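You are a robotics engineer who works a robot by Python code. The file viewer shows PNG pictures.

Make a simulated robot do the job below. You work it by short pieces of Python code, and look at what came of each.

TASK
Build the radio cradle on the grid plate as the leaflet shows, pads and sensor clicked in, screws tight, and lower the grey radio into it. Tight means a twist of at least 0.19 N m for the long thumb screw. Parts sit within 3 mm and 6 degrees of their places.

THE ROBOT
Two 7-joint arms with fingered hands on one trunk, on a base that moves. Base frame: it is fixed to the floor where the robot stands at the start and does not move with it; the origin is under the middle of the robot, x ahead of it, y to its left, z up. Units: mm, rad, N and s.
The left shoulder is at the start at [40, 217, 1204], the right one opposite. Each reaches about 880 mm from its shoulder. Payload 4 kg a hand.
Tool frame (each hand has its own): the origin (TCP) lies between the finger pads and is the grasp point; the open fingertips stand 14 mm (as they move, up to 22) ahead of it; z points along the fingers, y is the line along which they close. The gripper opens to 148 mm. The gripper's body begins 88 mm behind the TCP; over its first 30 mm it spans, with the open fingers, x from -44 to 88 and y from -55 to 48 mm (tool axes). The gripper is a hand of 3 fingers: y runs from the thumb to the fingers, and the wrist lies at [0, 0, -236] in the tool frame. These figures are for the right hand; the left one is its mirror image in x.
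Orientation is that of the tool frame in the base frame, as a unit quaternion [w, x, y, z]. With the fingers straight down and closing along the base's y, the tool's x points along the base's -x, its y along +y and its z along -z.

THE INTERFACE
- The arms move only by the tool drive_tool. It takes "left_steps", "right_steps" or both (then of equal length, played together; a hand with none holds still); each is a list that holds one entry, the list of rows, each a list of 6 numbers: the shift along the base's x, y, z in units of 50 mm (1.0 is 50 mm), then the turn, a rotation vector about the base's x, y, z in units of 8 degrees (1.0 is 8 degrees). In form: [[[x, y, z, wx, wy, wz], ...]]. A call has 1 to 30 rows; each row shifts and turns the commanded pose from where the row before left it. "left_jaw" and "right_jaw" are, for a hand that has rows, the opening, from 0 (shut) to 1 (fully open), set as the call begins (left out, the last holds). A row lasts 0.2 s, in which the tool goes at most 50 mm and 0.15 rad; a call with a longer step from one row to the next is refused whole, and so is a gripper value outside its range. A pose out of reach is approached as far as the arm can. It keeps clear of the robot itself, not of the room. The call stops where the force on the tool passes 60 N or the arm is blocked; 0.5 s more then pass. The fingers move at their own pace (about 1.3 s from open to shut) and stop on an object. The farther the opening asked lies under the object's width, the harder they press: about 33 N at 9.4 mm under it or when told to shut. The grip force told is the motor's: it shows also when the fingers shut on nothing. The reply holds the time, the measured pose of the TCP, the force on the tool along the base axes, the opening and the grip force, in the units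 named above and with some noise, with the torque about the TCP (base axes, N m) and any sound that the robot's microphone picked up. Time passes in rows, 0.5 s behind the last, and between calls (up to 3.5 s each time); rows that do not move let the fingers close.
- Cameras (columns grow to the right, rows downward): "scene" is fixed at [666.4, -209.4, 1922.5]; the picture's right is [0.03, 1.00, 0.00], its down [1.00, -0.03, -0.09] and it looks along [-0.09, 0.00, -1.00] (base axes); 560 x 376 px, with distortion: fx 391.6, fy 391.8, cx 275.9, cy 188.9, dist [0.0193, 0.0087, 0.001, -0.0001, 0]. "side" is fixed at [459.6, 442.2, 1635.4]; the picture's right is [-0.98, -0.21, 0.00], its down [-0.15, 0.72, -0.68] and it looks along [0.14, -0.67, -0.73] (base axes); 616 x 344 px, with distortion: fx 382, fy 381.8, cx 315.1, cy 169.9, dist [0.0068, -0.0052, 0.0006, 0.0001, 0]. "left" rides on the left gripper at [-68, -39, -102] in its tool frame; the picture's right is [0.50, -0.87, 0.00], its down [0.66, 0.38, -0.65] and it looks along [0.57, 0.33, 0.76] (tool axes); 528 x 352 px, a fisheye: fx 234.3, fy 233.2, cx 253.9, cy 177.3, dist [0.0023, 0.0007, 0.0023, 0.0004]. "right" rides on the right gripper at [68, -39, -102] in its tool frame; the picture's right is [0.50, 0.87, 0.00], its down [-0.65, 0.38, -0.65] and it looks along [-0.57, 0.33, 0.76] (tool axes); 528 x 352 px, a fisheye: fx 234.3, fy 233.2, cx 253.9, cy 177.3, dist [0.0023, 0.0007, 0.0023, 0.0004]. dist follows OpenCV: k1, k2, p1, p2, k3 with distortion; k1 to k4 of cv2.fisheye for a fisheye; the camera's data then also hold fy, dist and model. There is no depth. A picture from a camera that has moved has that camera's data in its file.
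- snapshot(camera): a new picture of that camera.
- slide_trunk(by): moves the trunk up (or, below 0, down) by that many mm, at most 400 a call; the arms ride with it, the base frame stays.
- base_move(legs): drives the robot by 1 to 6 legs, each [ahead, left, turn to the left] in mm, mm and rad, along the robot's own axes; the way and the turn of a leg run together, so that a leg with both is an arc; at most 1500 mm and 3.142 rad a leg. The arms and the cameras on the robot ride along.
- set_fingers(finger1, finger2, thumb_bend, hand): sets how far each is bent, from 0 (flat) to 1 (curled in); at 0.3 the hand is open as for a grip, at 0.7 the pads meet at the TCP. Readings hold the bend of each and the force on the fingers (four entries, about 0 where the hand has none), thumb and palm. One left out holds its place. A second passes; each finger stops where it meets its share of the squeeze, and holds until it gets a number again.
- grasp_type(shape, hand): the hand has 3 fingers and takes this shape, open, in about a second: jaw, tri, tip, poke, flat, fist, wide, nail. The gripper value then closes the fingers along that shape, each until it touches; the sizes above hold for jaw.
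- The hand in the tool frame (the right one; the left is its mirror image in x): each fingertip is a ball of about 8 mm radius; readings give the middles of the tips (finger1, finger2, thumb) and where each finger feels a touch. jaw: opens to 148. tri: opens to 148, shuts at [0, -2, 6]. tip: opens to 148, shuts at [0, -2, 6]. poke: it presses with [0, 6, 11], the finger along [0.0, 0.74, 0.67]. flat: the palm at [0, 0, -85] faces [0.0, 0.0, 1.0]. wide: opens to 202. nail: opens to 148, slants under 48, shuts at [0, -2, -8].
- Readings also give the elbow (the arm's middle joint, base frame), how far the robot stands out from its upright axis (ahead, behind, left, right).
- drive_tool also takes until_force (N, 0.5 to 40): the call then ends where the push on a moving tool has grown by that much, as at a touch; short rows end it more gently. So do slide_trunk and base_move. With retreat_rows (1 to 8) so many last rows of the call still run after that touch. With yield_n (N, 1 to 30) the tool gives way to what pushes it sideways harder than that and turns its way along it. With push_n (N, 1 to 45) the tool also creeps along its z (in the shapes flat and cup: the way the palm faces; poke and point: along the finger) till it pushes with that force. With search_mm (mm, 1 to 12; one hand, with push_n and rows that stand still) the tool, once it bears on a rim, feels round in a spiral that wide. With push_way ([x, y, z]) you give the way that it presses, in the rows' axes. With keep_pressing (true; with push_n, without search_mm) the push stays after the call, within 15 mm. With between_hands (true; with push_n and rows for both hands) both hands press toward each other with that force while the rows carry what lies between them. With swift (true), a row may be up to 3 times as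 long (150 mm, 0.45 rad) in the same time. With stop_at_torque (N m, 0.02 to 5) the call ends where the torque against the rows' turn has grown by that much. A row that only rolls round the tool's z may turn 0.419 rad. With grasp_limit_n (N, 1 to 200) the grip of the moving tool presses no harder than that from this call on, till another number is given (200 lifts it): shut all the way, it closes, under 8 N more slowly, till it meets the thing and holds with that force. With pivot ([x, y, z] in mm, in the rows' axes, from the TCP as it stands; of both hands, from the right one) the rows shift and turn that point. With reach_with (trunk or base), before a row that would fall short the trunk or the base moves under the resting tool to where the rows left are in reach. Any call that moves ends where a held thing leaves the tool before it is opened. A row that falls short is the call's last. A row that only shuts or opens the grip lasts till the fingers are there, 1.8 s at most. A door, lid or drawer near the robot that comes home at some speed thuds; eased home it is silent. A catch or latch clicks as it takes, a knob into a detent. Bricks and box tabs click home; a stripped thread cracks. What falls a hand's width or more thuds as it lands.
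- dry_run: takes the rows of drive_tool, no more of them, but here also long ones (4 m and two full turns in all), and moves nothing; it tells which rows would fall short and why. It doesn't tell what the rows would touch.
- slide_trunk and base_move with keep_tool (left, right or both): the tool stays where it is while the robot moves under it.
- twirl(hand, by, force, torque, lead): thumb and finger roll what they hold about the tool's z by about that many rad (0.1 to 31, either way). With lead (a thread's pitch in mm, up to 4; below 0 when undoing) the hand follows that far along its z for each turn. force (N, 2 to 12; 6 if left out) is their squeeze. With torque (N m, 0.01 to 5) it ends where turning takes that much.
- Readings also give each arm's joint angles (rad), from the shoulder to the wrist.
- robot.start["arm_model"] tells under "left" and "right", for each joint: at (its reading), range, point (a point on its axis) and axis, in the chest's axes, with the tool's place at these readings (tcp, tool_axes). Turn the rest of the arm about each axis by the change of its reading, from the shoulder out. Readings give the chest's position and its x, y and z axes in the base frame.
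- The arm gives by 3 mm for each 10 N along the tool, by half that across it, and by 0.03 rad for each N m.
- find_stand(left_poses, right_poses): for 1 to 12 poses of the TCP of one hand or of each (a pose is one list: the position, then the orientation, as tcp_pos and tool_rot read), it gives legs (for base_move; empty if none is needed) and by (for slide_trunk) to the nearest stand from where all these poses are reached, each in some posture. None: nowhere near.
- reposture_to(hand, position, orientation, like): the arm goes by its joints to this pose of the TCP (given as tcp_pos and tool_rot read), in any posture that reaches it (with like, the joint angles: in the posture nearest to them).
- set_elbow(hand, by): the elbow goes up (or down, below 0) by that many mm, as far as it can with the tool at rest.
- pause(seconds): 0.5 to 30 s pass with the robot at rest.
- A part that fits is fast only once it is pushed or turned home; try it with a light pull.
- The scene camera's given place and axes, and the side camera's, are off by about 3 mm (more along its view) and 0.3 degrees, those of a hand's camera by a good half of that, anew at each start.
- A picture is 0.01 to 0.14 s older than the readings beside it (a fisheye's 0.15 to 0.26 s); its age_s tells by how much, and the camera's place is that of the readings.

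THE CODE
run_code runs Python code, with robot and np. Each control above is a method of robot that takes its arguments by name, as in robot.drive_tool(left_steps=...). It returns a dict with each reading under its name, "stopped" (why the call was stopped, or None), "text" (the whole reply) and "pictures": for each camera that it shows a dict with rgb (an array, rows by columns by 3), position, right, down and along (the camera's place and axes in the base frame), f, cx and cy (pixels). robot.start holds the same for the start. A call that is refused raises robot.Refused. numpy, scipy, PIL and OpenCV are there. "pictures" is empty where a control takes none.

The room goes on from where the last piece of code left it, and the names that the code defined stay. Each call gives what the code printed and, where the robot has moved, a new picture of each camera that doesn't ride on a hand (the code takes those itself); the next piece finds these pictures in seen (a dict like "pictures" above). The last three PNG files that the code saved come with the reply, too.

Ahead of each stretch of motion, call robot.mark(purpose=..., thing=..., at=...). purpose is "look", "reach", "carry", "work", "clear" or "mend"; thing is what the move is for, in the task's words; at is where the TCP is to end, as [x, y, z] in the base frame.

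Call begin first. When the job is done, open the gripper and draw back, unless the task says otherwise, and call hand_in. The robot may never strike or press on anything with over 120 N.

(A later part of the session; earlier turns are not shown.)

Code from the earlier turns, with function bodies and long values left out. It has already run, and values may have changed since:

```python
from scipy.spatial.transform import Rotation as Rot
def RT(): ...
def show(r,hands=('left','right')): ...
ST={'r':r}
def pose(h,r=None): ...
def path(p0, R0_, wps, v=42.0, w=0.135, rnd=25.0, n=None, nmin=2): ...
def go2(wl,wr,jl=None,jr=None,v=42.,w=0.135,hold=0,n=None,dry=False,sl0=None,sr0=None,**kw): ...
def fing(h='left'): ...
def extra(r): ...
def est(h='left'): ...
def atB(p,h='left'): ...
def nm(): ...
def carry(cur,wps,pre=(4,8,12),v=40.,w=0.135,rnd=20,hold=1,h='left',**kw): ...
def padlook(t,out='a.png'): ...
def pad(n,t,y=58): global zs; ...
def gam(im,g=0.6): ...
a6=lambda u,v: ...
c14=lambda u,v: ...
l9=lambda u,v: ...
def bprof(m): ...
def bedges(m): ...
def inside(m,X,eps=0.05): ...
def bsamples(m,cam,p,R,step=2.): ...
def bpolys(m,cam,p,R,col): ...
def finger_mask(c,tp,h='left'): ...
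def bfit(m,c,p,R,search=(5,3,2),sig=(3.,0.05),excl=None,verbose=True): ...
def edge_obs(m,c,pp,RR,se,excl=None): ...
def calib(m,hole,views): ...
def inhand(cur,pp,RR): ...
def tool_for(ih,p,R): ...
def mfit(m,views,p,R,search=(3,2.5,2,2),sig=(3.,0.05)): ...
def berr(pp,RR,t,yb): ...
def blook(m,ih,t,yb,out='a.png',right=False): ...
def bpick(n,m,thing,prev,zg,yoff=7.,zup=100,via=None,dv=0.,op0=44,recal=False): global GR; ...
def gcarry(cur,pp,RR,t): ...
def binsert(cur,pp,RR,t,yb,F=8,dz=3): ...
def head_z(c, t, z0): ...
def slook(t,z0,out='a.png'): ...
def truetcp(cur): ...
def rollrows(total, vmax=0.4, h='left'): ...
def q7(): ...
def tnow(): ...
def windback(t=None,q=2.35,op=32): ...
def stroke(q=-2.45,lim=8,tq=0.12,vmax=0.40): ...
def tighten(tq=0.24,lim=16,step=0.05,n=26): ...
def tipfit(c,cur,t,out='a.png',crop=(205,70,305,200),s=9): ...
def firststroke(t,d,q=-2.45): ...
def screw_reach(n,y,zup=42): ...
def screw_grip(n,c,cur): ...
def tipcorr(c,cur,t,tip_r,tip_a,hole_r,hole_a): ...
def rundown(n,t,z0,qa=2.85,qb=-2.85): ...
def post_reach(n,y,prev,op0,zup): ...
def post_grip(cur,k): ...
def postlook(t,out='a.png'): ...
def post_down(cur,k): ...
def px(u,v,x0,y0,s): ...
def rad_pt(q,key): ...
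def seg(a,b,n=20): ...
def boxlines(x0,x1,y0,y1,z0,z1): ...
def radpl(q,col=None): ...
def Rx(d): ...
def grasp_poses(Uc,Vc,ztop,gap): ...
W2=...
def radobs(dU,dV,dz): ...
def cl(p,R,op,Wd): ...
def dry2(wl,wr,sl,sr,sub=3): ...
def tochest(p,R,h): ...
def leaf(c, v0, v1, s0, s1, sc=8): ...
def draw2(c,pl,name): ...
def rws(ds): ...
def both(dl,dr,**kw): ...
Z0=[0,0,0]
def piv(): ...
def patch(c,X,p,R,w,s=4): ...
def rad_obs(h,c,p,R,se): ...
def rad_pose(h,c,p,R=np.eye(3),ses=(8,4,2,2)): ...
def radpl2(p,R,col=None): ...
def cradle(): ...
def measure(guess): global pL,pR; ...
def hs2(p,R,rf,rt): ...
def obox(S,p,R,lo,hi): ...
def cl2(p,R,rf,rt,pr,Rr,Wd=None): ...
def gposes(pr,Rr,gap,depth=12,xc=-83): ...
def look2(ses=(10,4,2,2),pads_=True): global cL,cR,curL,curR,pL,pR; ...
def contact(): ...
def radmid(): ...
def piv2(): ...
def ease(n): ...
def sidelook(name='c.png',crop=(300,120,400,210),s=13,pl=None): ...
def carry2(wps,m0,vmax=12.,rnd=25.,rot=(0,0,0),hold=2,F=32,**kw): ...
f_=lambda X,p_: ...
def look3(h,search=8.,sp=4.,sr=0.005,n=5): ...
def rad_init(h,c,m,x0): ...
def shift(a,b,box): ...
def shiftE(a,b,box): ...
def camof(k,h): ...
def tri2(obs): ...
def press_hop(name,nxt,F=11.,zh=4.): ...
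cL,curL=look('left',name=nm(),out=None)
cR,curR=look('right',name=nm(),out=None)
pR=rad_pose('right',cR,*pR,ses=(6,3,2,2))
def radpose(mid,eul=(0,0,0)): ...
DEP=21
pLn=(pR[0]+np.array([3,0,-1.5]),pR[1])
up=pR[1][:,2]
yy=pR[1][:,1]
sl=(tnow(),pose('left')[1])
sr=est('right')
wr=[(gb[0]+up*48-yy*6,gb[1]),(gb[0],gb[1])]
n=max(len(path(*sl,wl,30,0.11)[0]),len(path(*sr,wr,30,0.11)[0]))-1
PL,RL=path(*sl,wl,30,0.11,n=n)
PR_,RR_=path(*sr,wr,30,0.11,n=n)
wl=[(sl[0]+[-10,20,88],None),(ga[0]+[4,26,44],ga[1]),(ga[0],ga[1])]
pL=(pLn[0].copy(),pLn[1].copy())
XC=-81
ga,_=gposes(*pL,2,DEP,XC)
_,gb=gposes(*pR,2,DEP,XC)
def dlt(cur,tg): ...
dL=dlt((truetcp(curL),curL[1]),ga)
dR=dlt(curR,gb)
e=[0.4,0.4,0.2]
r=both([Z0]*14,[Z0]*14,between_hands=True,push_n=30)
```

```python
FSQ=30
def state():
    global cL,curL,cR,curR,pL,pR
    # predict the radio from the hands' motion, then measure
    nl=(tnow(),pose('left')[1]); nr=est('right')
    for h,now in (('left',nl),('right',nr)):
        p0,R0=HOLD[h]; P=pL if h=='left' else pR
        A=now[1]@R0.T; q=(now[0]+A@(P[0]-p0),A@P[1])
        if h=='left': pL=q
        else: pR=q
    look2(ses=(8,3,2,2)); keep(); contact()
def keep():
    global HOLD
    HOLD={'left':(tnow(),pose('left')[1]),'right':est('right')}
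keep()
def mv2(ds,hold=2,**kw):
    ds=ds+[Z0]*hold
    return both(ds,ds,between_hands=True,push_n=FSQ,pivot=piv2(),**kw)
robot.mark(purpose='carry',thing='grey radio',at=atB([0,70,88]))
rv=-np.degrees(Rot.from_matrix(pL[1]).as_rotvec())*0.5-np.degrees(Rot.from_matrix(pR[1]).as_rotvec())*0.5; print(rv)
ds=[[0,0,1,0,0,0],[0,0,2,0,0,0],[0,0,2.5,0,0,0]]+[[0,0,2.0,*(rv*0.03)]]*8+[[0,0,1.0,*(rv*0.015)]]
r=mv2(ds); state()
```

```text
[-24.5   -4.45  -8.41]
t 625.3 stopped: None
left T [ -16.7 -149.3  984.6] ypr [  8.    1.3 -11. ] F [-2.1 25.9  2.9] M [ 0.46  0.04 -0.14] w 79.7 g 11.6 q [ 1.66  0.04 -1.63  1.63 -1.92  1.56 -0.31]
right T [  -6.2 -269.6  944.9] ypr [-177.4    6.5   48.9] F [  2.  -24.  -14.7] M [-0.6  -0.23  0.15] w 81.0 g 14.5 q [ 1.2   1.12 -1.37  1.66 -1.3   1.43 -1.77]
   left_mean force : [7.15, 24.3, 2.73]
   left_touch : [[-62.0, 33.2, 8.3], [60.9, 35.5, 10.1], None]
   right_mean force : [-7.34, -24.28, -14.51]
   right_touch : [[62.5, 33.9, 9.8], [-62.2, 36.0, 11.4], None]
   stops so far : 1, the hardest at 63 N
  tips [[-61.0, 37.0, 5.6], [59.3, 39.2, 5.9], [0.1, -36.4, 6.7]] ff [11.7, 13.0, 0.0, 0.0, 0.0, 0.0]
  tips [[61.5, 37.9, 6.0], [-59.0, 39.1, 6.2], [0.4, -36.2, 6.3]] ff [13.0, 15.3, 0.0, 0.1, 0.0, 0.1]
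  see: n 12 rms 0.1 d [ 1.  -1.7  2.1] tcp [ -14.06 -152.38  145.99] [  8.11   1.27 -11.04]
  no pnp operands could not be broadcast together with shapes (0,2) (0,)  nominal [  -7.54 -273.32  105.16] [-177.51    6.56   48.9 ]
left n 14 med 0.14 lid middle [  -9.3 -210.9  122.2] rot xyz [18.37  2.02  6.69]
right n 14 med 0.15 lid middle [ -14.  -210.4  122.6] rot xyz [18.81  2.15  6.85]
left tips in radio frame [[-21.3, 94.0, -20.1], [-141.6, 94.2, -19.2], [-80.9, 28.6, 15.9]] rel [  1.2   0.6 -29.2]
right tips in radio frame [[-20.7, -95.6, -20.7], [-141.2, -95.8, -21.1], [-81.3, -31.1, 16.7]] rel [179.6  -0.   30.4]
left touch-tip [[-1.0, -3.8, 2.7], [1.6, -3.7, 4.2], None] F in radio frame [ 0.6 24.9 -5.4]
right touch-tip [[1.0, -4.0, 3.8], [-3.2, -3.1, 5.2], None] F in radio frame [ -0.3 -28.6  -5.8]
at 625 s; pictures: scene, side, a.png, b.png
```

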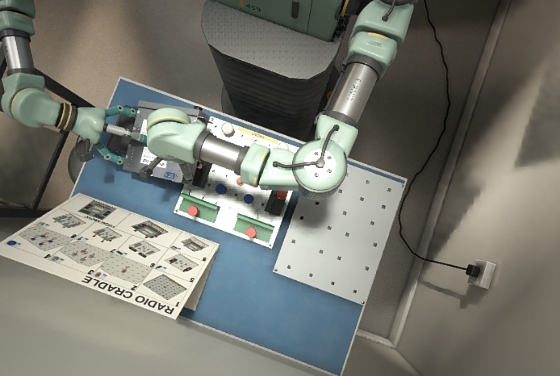

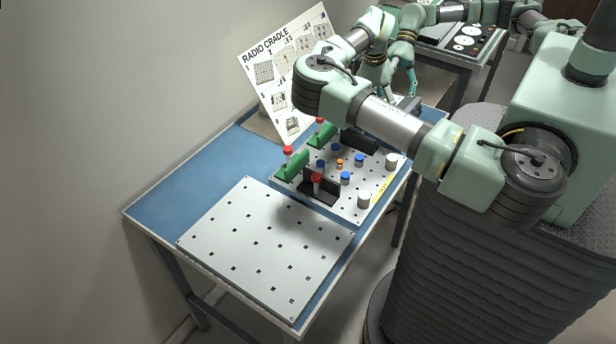

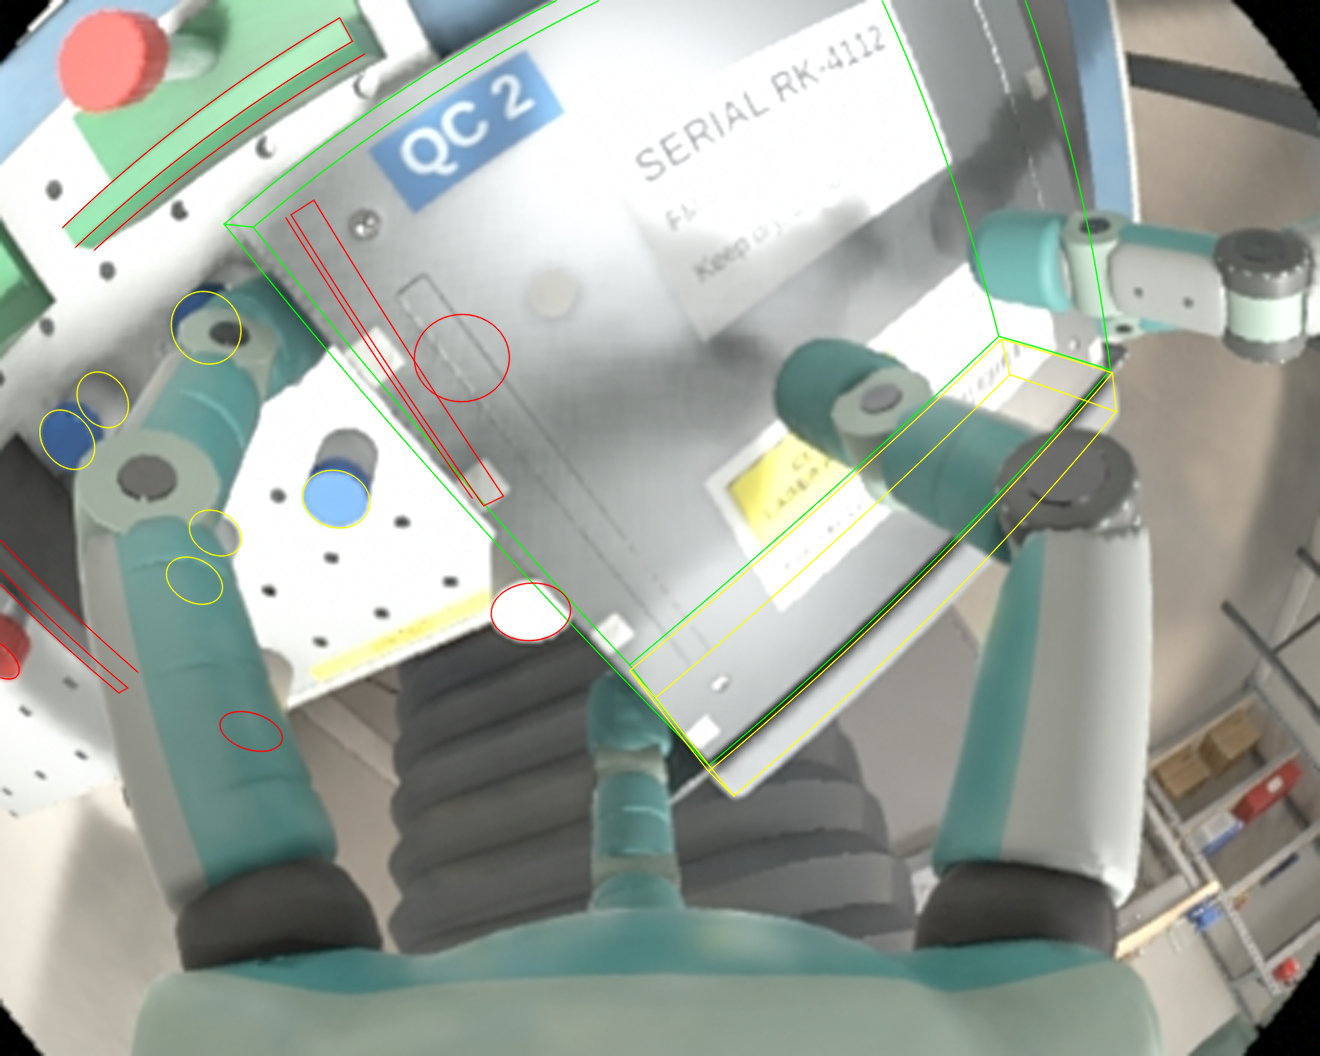

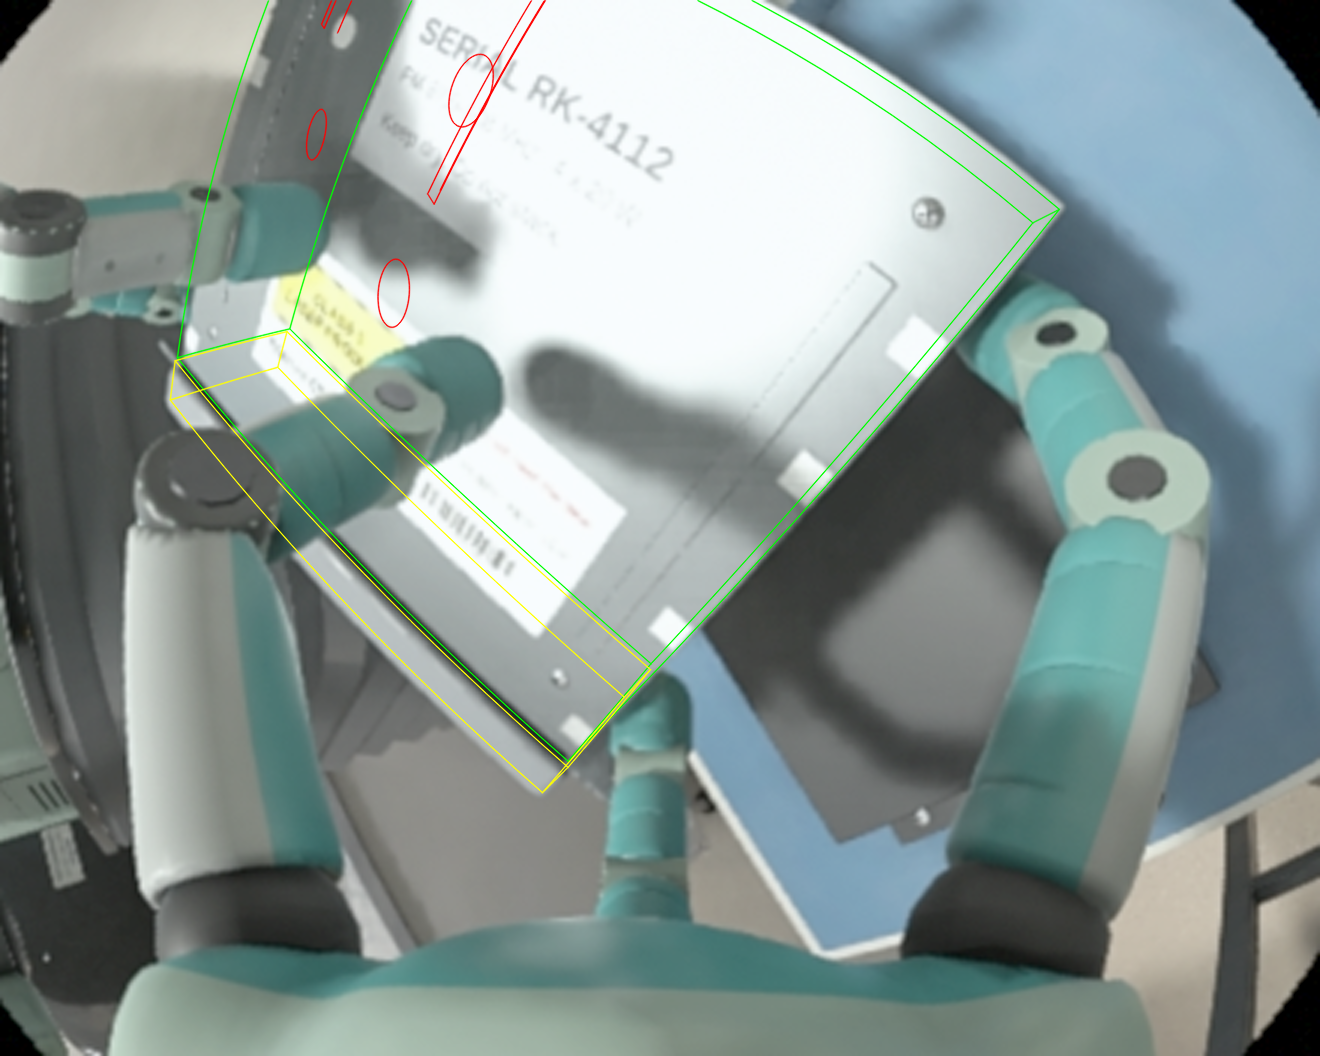

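```python
def rverr(): return -np.degrees(Rot.from_matrix(pL[1]).as_rotvec())*0.6-np.degrees(Rot.from_matrix(pR[1]).as_rotvec())*0.4
rv=rverr(); dm=np.array([-4,-208,162])-radmid(); print(rv,dm)
ds=[[*(dm*k),*(rv*k)] for k in ease(22)]
r=mv2(ds); state()
```

```text
[-18.4   -3.14  -6.36] [ 5.34  2.95 39.84]
t 630.3 stopped: None
left T [  -4.2 -141.6 1005.3] ypr [  2.1   1.  -26.9] F [-0.5 25.6 -5.2] M [ 0.39 -0.16 -0.19] w 79.4 g 13.1 q [ 1.57  0.23 -1.51  1.76 -1.92  1.37 -0.39]
right T [  -7.1 -267.7 1010.1] ypr [179.5   0.3  31.1] F [  0.3 -26.3  -6.6] M [-0.57  0.02  0.16] w 80.9 g 12.8 q [ 1.47  1.13 -1.39  1.91 -1.64  1.54 -1.29]
   left_mean force : [9.51, 23.81, -5.93]
   left_touch : [[-60.6, 31.9, 7.8], [59.3, 36.0, 8.7], None]
   right_mean force : [-9.5, -23.47, -6.38]
   right_touch : [[62.8, 35.2, 10.0], [-62.6, 34.6, 11.2], None]
   stops so far : 1, the hardest at 63 N
  tips [[-61.0, 37.0, 5.6], [58.6, 40.0, 6.5], [0.1, -36.4, 6.7]] ff [11.7, 14.3, 0.0, 0.0, 0.1, 0.0]
  tips [[61.5, 37.9, 6.0], [-59.0, 39.1, 6.2], [0.4, -36.2, 6.3]] ff [12.0, 13.9, 0.1, 0.0, 0.0, 0.0]
  see: n 10 rms 0.1 d [ 0.8 -1.5  1.9] tcp [  -2.58 -144.39  166.37] [  2.1    0.88 -26.92]
  no pnp operands could not be broadcast together with shapes (0,2) (0,)  nominal [  -7.5  -272.19  169.27] [179.65   0.24  31.08]
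left n 15 med 0.14 lid middle [  -4.1 -206.2  164.2] rot xyz [-0.96  0.18  0.15]
right n 15 med 0.09 lid middle [  -7.  -205.8  163.6] rot xyz [-0.85  0.24  0.12]
left tips in radio frame [[-21.4, 94.4, -19.8], [-141.1, 93.9, -18.7], [-80.1, 26.5, 12.9]] rel [  1.9   0.8 -26. ]
right tips in radio frame [[-20.8, -95.8, -20.6], [-141.3, -96.1, -21.1], [-81.5, -32.4, 18.5]] rel [179.7  -0.   31.9]
left touch-tip [[0.4, -5.1, 2.2], [0.7, -4.0, 2.2], None] F in radio frame [ 0.2 25.7 -5.5]
right touch-tip [[1.3, -2.7, 4.0], [-3.6, -4.5, 5.0], None] F in radio frame [ -0.2 -25.2  -6.8]
at 630 s; pictures: scene, side, a.png, b.png
```

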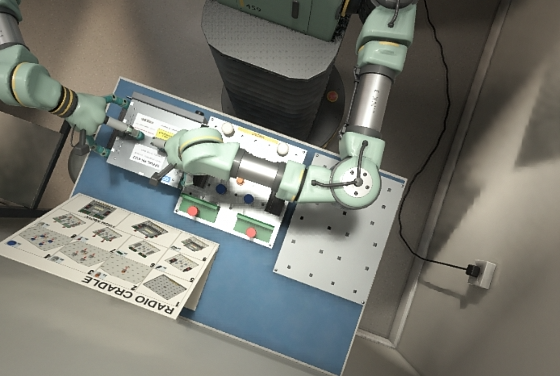

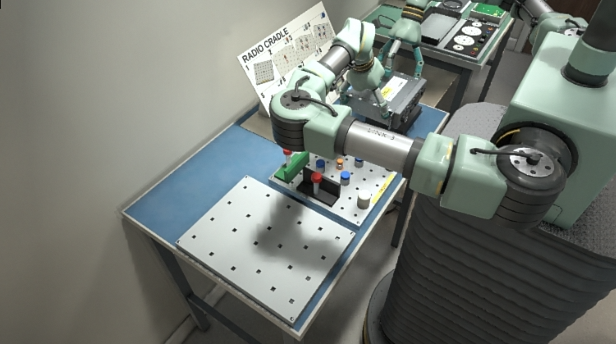

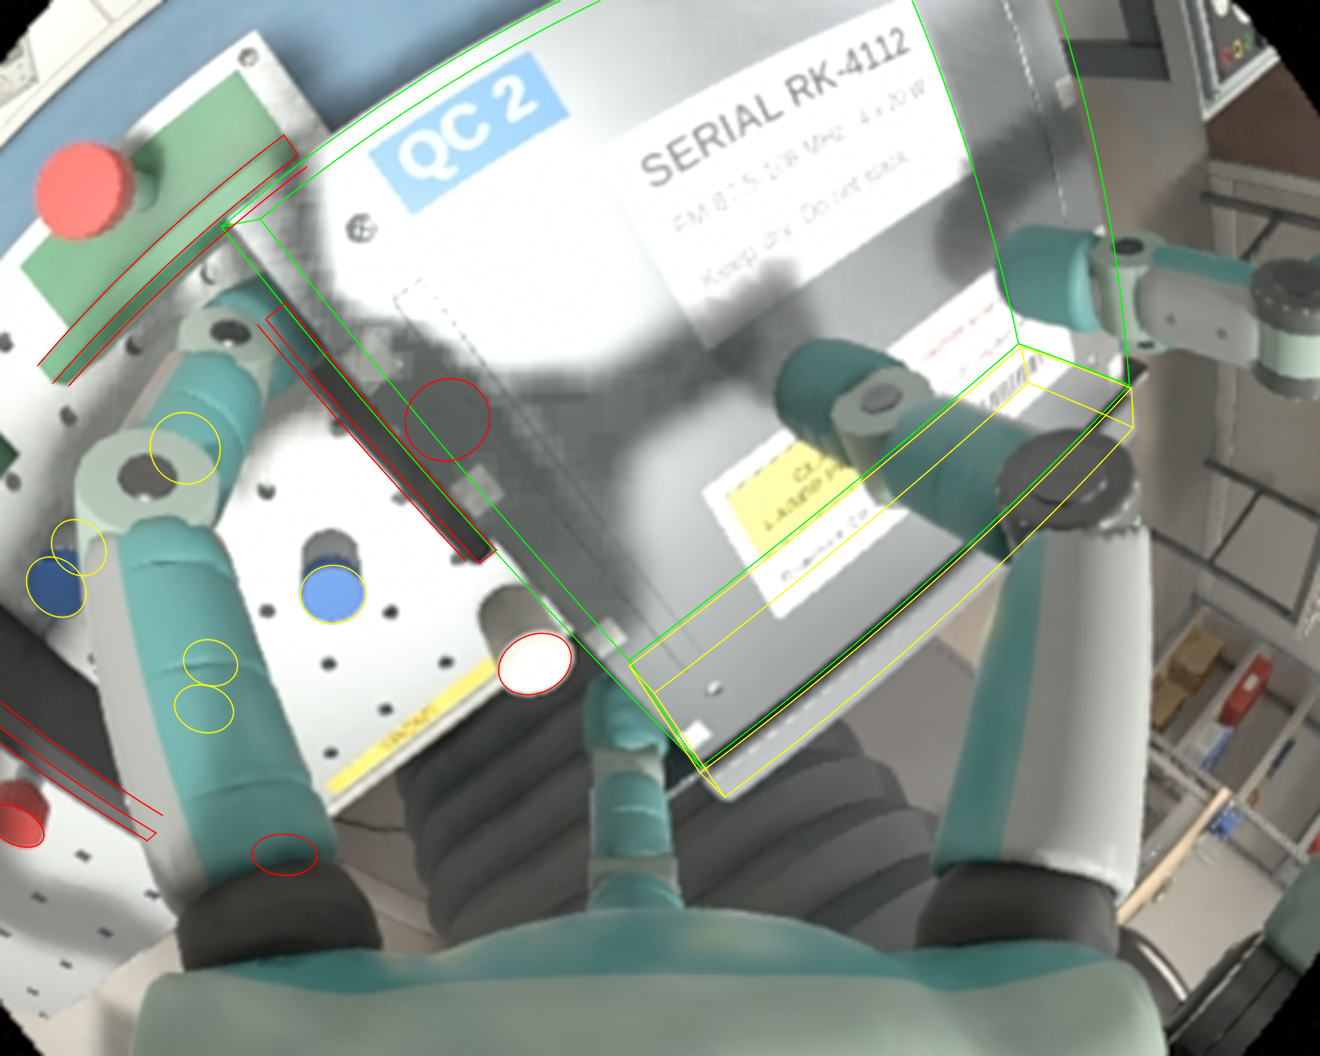

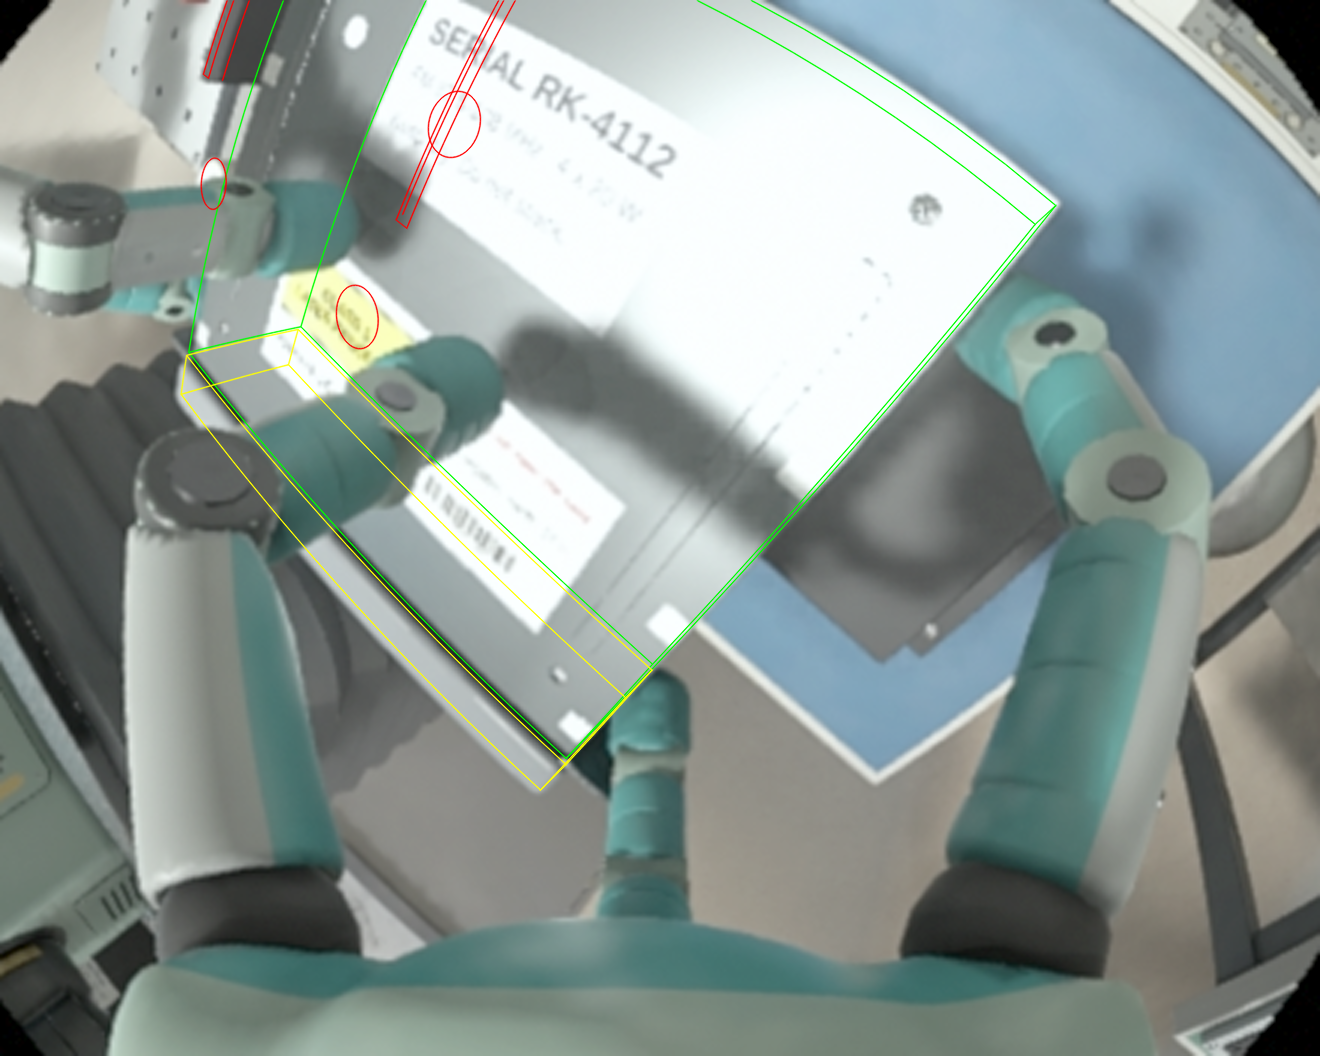

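```python
am=robot.start['arm_model']
for h in ('left','right'):
    J=am[h]['joints'] if isinstance(am[h],dict) and 'joints' in am[h] else am[h]
    try: print(h,[ (np.round(j['range'],2).tolist()) for j in J])
    except Exception as e: print(am[h])
print(ST['r']['text'])
```

```text
{'at': [1.90119, 0.71192, -1.49592, 1.79577, -2.06472, 2.24641, -1.24826], 'range': [[-1.15192, 2.96706], [-0.40143, 2.56563], [-2.56563, 2.56563], [0.03491, 2.51327], [-2.86234, 2.86234], [-2.86234, 2.86234], [-3.00197, 3.00197]], 'point': [[34.7, 146.6, 1.0], [34.7, 216.7, 0.9], [113.1, 288.3, 28.2], [313.7, 432.6, 100.3], [375.6, 368.3, 129.3], [454.2, 201.8, 171.2], [454.6, 201.8, 116.2]], 'axis': [[0.0, -1.0, 0.0002], [-0.3285, 0.0001, 0.9445], [-0.7151, -0.6533, -0.2486], [0.3737, -0.0567, -0.9258], [-0.4162, 0.8817, -0.222], [0.2703, 0.8214, 0.5023], [-0.0078, 0.0, 1.0]], 'slides': [False, False, False, False, False, False, False], 'tcp': [456.1, 201.8, -64.5], 'tool_axes': [[-1.0, -0.0003, -0.0078], [-0.0003, 1.0, 0.0], [0.0078, 0.0, -1.0]]}
{'at': [1.71304, 0.81542, -1.27828, 2.10487, -2.15845, 2.35707, 2.03645], 'range': [[-1.15192, 2.96706], [-0.40143, 2.56563], [-2.56563, 2.56563], [0.03491, 2.51327], [-2.86234, 2.86234], [-2.86234, 2.86234], [-3.00197, 3.00197]], 'point': [[34.7, -146.2, 1.0], [34.7, -216.4, 1.0], [109.0, -296.1, 12.0], [301.9, -462.5, 49.3], [348.2, -388.2, 82.9], [388.2, -211.4, 136.1], [388.7, -211.4, 81.1]], 'axis': [[0.0, -1.0, 0.0002], [0.1461, -0.0002, -0.9893], [0.6782, -0.728, 0.1002], [-0.3476, -0.1976, 0.9166], [0.2121, 0.9357, 0.2821], [-0.3853, 0.7736, -0.5031], [0.0076, 0.0, -1.0]], 'slides': [False, False, False, False, False, False, False], 'tcp': [390.0, -211.4, -99.5], 'tool_axes': [[-1.0, -0.0003, -0.0076], [-0.0003, 1.0, 0.0], [0.0076, 0.0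, -1.0]]}
clock: 630.3
left_tcp_pos: [490.0, -436.1, 1005.3]
left_tool_rot: [-0.056, 0.167, 0.958, -0.226]
left_force: [9.0, 24.0, -5.2]
left_mean force: [9.51, 23.81, -5.93]
left_torque: [0.3, -0.29, -0.19]
left_width: 79.4
left_gripper_force: 13.1
left_shape: fingers
left_bend: [0.36, 0.36, 0.55]
left_finger forces: [11.7, 14.3, 0.0, 0.0, 0.1, 0.0]
left_fingertips: [[-61.0, 37.0, 5.6], [58.6, 40.0, 6.5], [0.1, -36.4, 6.7]]
left_touch: [[-60.6, 31.9, 7.8], [59.3, 36.0, 8.7], -]
left_joint angles: [1.566, 0.227, -1.508, 1.759, -1.925, 1.372, -0.394]
left_elbow: [594.6, -60.9, 1203.1]
right_tcp_pos: [440.8, -552.3, 1010.1]
right_tool_rot: [-0.264, 0.946, -0.184, 0.047]
right_force: [-9.4, -24.6, -6.6]
right_mean force: [-9.5, -23.47, -6.38]
right_torque: [-0.52, 0.23, 0.16]
right_width: 80.9
right_gripper_force: 12.8
right_shape: fingers
right_bend: [0.36, 0.36, 0.55]
right_finger forces: [12.0, 13.9, 0.1, 0.0, 0.0, 0.0]
right_fingertips: [[61.5, 37.9, 6.0], [-59.0, 39.1, 6.2], [0.4, -36.2, 6.3]]
right_touch: [[62.8, 35.2, 10.0], [-62.6, 34.6, 11.2], -]
right_joint angles: [1.471, 1.129, -1.393, 1.911, -1.639, 1.539, -1.286]
right_elbow: [124.3, -736.4, 1189.8]
left joints allow a turn about the tool's z of: [2.269, -3.491]
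right joints allow a turn about the tool's z of: [4.189, -1.571]
trunk travel left (down, up): [-372.0, 133.0]
robot x, y, heading: [120.0, -158.4, -0.39]
stands out: [544.0, 276.0, 321.0, 608.0]
chest position: [123.3, -165.2, 1201.2]
chest axes: [[0.9267, -0.3757, -0.0055], [0.3757, 0.9267, 0.002], [0.0043, -0.0039, 1.0]]
stops so far: 1, the hardest at 63 N
at 630 s; pictures: none, as the robot has not moved
```

```python
def basestep(d,**kw):
    ax=np.array(ST['r']['chest axes']); hd=np.arctan2(ax[0,1],ax[0,0]); w=RT()@np.r_[d[:2],0]
    leg=[float(np.cos(hd)*w[0]+np.sin(hd)*w[1]),float(-np.sin(hd)*w[0]+np.cos(hd)*w[1]),0.]; print('leg',np.round(leg,1))
    r=robot.base_move(legs=[leg],**kw); ST['r']=r; show(r); extra(r); fing('left'); fing('right'); print(r['robot x, y, heading']); return r
r=basestep(np.array([1.,70.]),until_force=14)
state()
```

```text
leg [ 0.4 70.   0. ]
t 632.5 stopped: None
left T [  -3.1  -71.6 1005.3] ypr [  2.2   0.9 -26.8] F [ 0.2 27.2 -5.3] M [ 0.43 -0.14 -0.18] w 79.4 g 13.3 q [ 1.57  0.22 -1.51  1.76 -1.92  1.37 -0.39]
right T [  -5.5 -198.7 1010.2] ypr [179.7   0.3  31.1] F [  0.3 -26.1  -5.1] M [-0.55  0.01  0.12] w 80.9 g 13.3 q [ 1.47  1.13 -1.39  1.91 -1.64  1.54 -1.28]
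   left_touch : [[-61.2, 32.1, 7.5], [59.9, 36.3, 9.4], None]
   right_touch : [[62.8, 34.9, 10.7], [-61.5, 35.0, 11.0], None]
   stops so far : 1, the hardest at 63 N
  tips [[-61.0, 37.0, 5.6], [58.6, 40.0, 6.5], [0.1, -36.4, 6.7]] ff [12.1, 14.5, 0.0, 0.0, 0.1, 0.0]
  tips [[61.5, 37.9, 6.0], [-59.0, 39.1, 6.2], [0.4, -36.2, 6.3]] ff [12.1, 14.4, 0.0, 0.0, 0.0, 0.1]
[146.2, -96.6, -0.384]
  see: n 9 rms 0.12 d [ 0.2 -0.2  0.9] tcp [ -0.92 -73.95 166.26] [  2.29   0.91 -26.81]
  no pnp operands could not be broadcast together with shapes (0,2) (0,)  nominal [  -6.76 -202.65  169.63] [179.66   0.31  31.08]
left n 13 med 0.1 lid middle [  -2.4 -135.6  163.9] rot xyz [-0.85  0.31  0.2 ]
right n 14 med 0.09 lid middle [  -6.2 -136.4  164.1] rot xyz [-0.75  0.35  0.12]
left tips in radio frame [[-21.4, 94.3, -19.7], [-141.1, 93.6, -18.7], [-80.0, 26.3, 13.0]] rel [  2.    0.7 -26. ]
right tips in radio frame [[-20.9, -95.6, -20.5], [-141.4, -96.0, -21.1], [-81.6, -32.2, 18.4]] rel [179.7  -0.1  31.8]
left touch-tip [[-0.2, -4.9, 1.9], [1.3, -3.7, 2.9], None] F in radio frame [ 0.3 27.3 -4.9]
right touch-tip [[1.3, -3.0, 4.7], [-2.5, -4.1, 4.8], None] F in radio frame [  0.3 -26.   -5.5]
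at 632 s; pictures: scene, side, a.png, b.png
```

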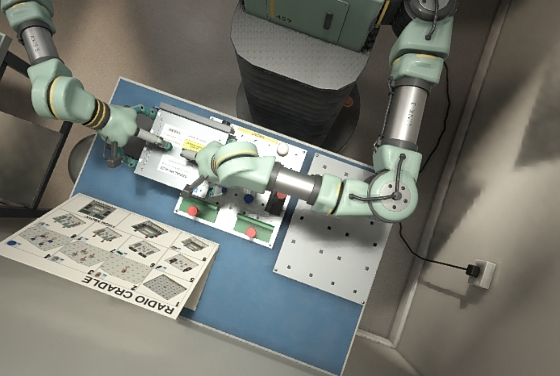

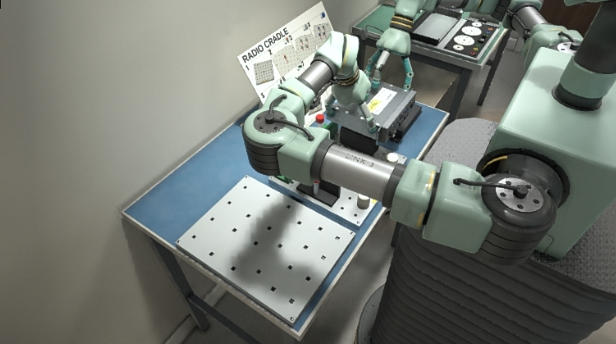

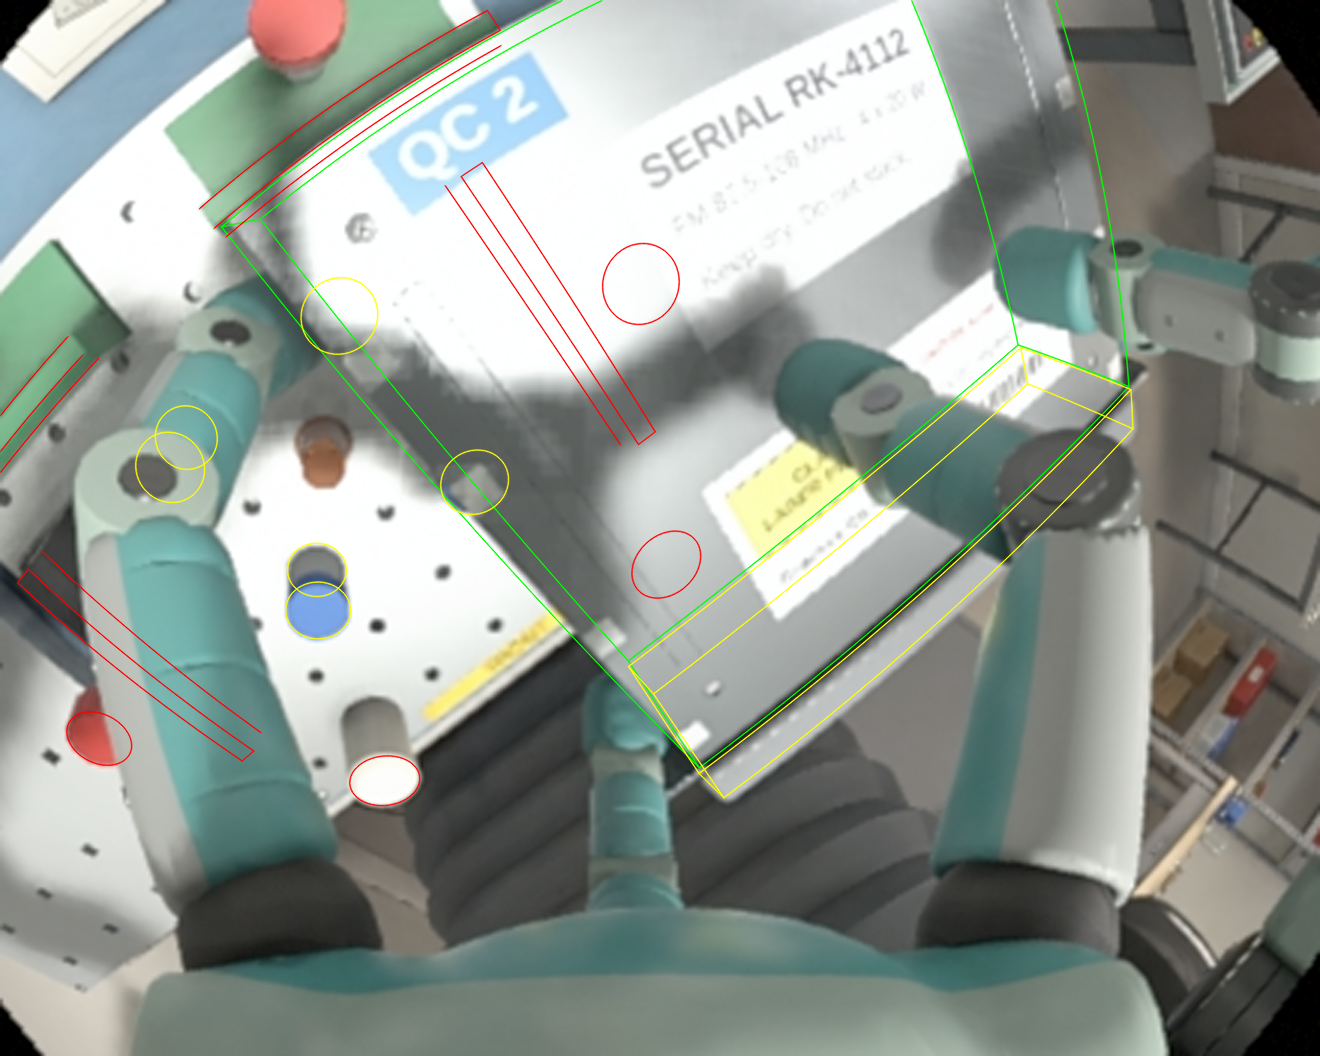

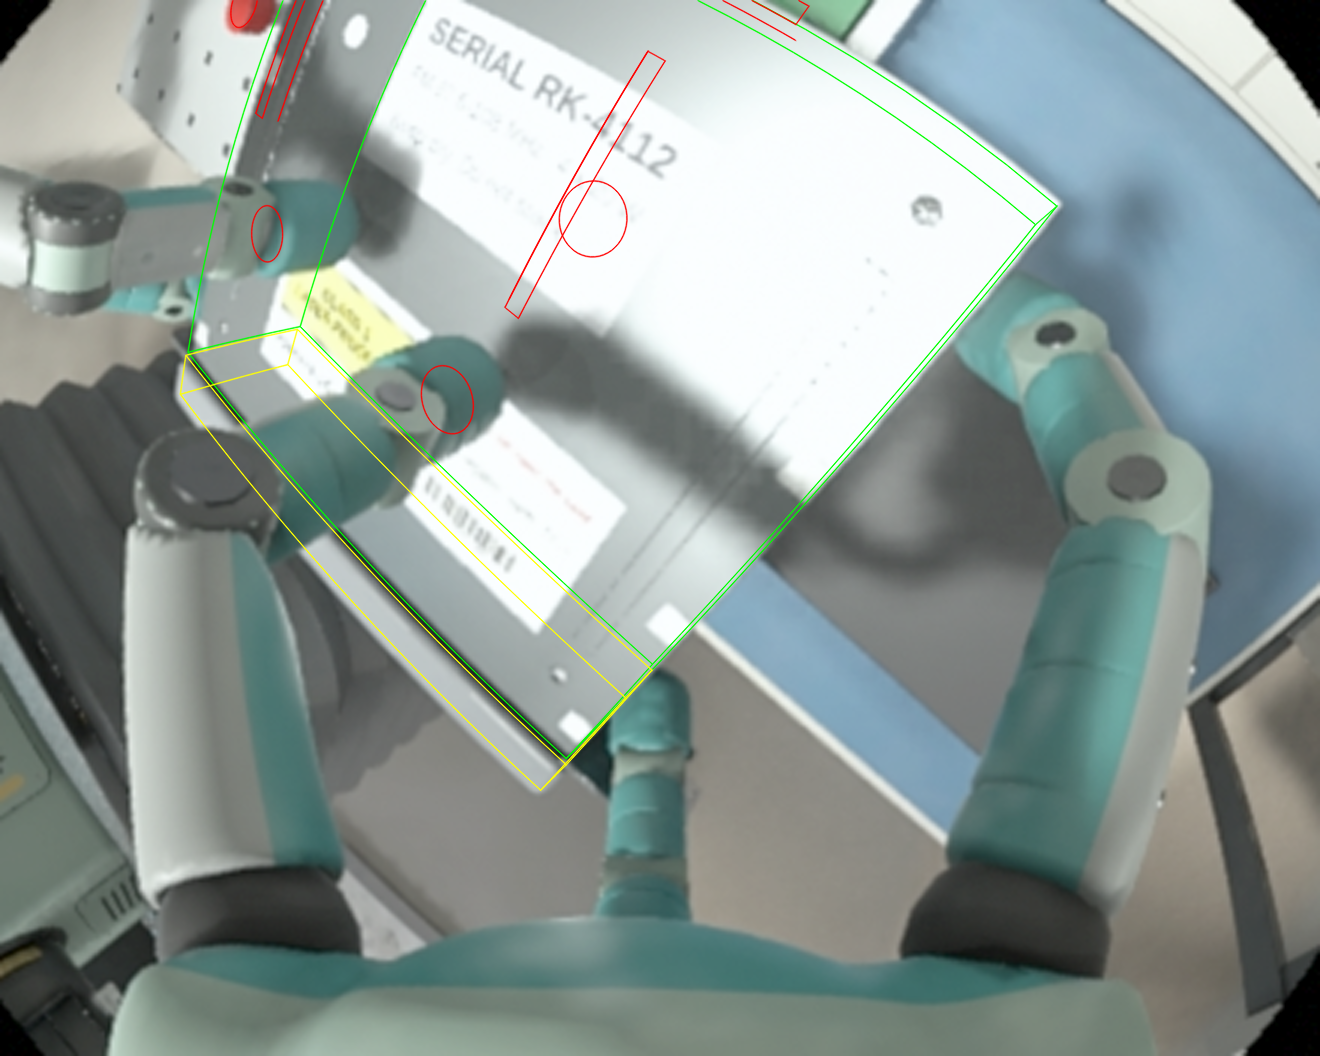

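```python
r=basestep(np.array([1.5,135.5]),until_force=14)
state()
```

```text
leg [  0.7 135.5   0. ]
t 635.7 stopped: None
left T [  -1.7   66.9 1004.5] ypr [  2.2   0.9 -26.8] F [-0.4 27.4 -6.3] M [ 0.47 -0.14 -0.18] w 79.4 g 13.4 q [ 1.57  0.22 -1.51  1.76 -1.92  1.37 -0.39]
right T [  -5.2  -61.4 1009.4] ypr [179.6   0.4  31. ] F [ -0.1 -26.8  -5.2] M [-0.6  -0.01  0.12] w 80.9 g 13.3 q [ 1.47  1.13 -1.39  1.91 -1.64  1.54 -1.29]
   left_touch : [[-60.6, 32.5, 7.8], [59.7, 35.6, 9.0], None]
   right_touch : [[62.7, 35.3, 10.2], [-62.4, 34.8, 11.3], None]
   stops so far : 1, the hardest at 63 N
  tips [[-61.0, 37.0, 5.6], [58.6, 40.0, 6.5], [0.1, -36.4, 6.7]] ff [12.1, 14.5, 0.0, 0.0, 0.0, 0.0]
  tips [[61.5, 37.9, 6.0], [-59.0, 39.1, 6.2], [0.4, -36.2, 6.3]] ff [12.2, 14.3, 0.0, 0.0, 0.0, 0.0]
[198.8, 28.0, -0.381]
  see: n 3 rms 0.07 d [ 0.1 -0.8  1.5] tcp [  0.77  62.47 166.3 ] [  2.41   0.86 -26.95]
  see: n 2 rms 0.04 d [ 1.3 -1.  -0.3] tcp [ -3.01 -66.16 169.08] [179.84   0.17  30.91]
left n 12 med 0.14 lid middle [ -0.6   0.8 164. ] rot xyz [-1.01  0.35  0.35]
right n 14 med 0.11 lid middle [ -2.6   0.1 163.3] rot xyz [-0.85  0.16  0.19]
left tips in radio frame [[-21.4, 94.3, -19.6], [-141.0, 93.6, -18.6], [-80.0, 26.3, 13.1]] rel [  1.9   0.7 -25.9]
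right tips in radio frame [[-20.8, -95.6, -20.4], [-141.3, -96.1, -21.0], [-81.6, -32.2, 18.4]] rel [179.8  -0.1  31.8]
left touch-tip [[0.4, -4.5, 2.2], [1.1, -4.4, 2.5], None] F in radio frame [-0.2 27.5 -5.8]
right touch-tip [[1.2, -2.6, 4.2], [-3.4, -4.3, 5.1], None] F in radio frame [ -0.3 -26.7  -5.7]
at 636 s; pictures: scene, side, a.png, b.png
```

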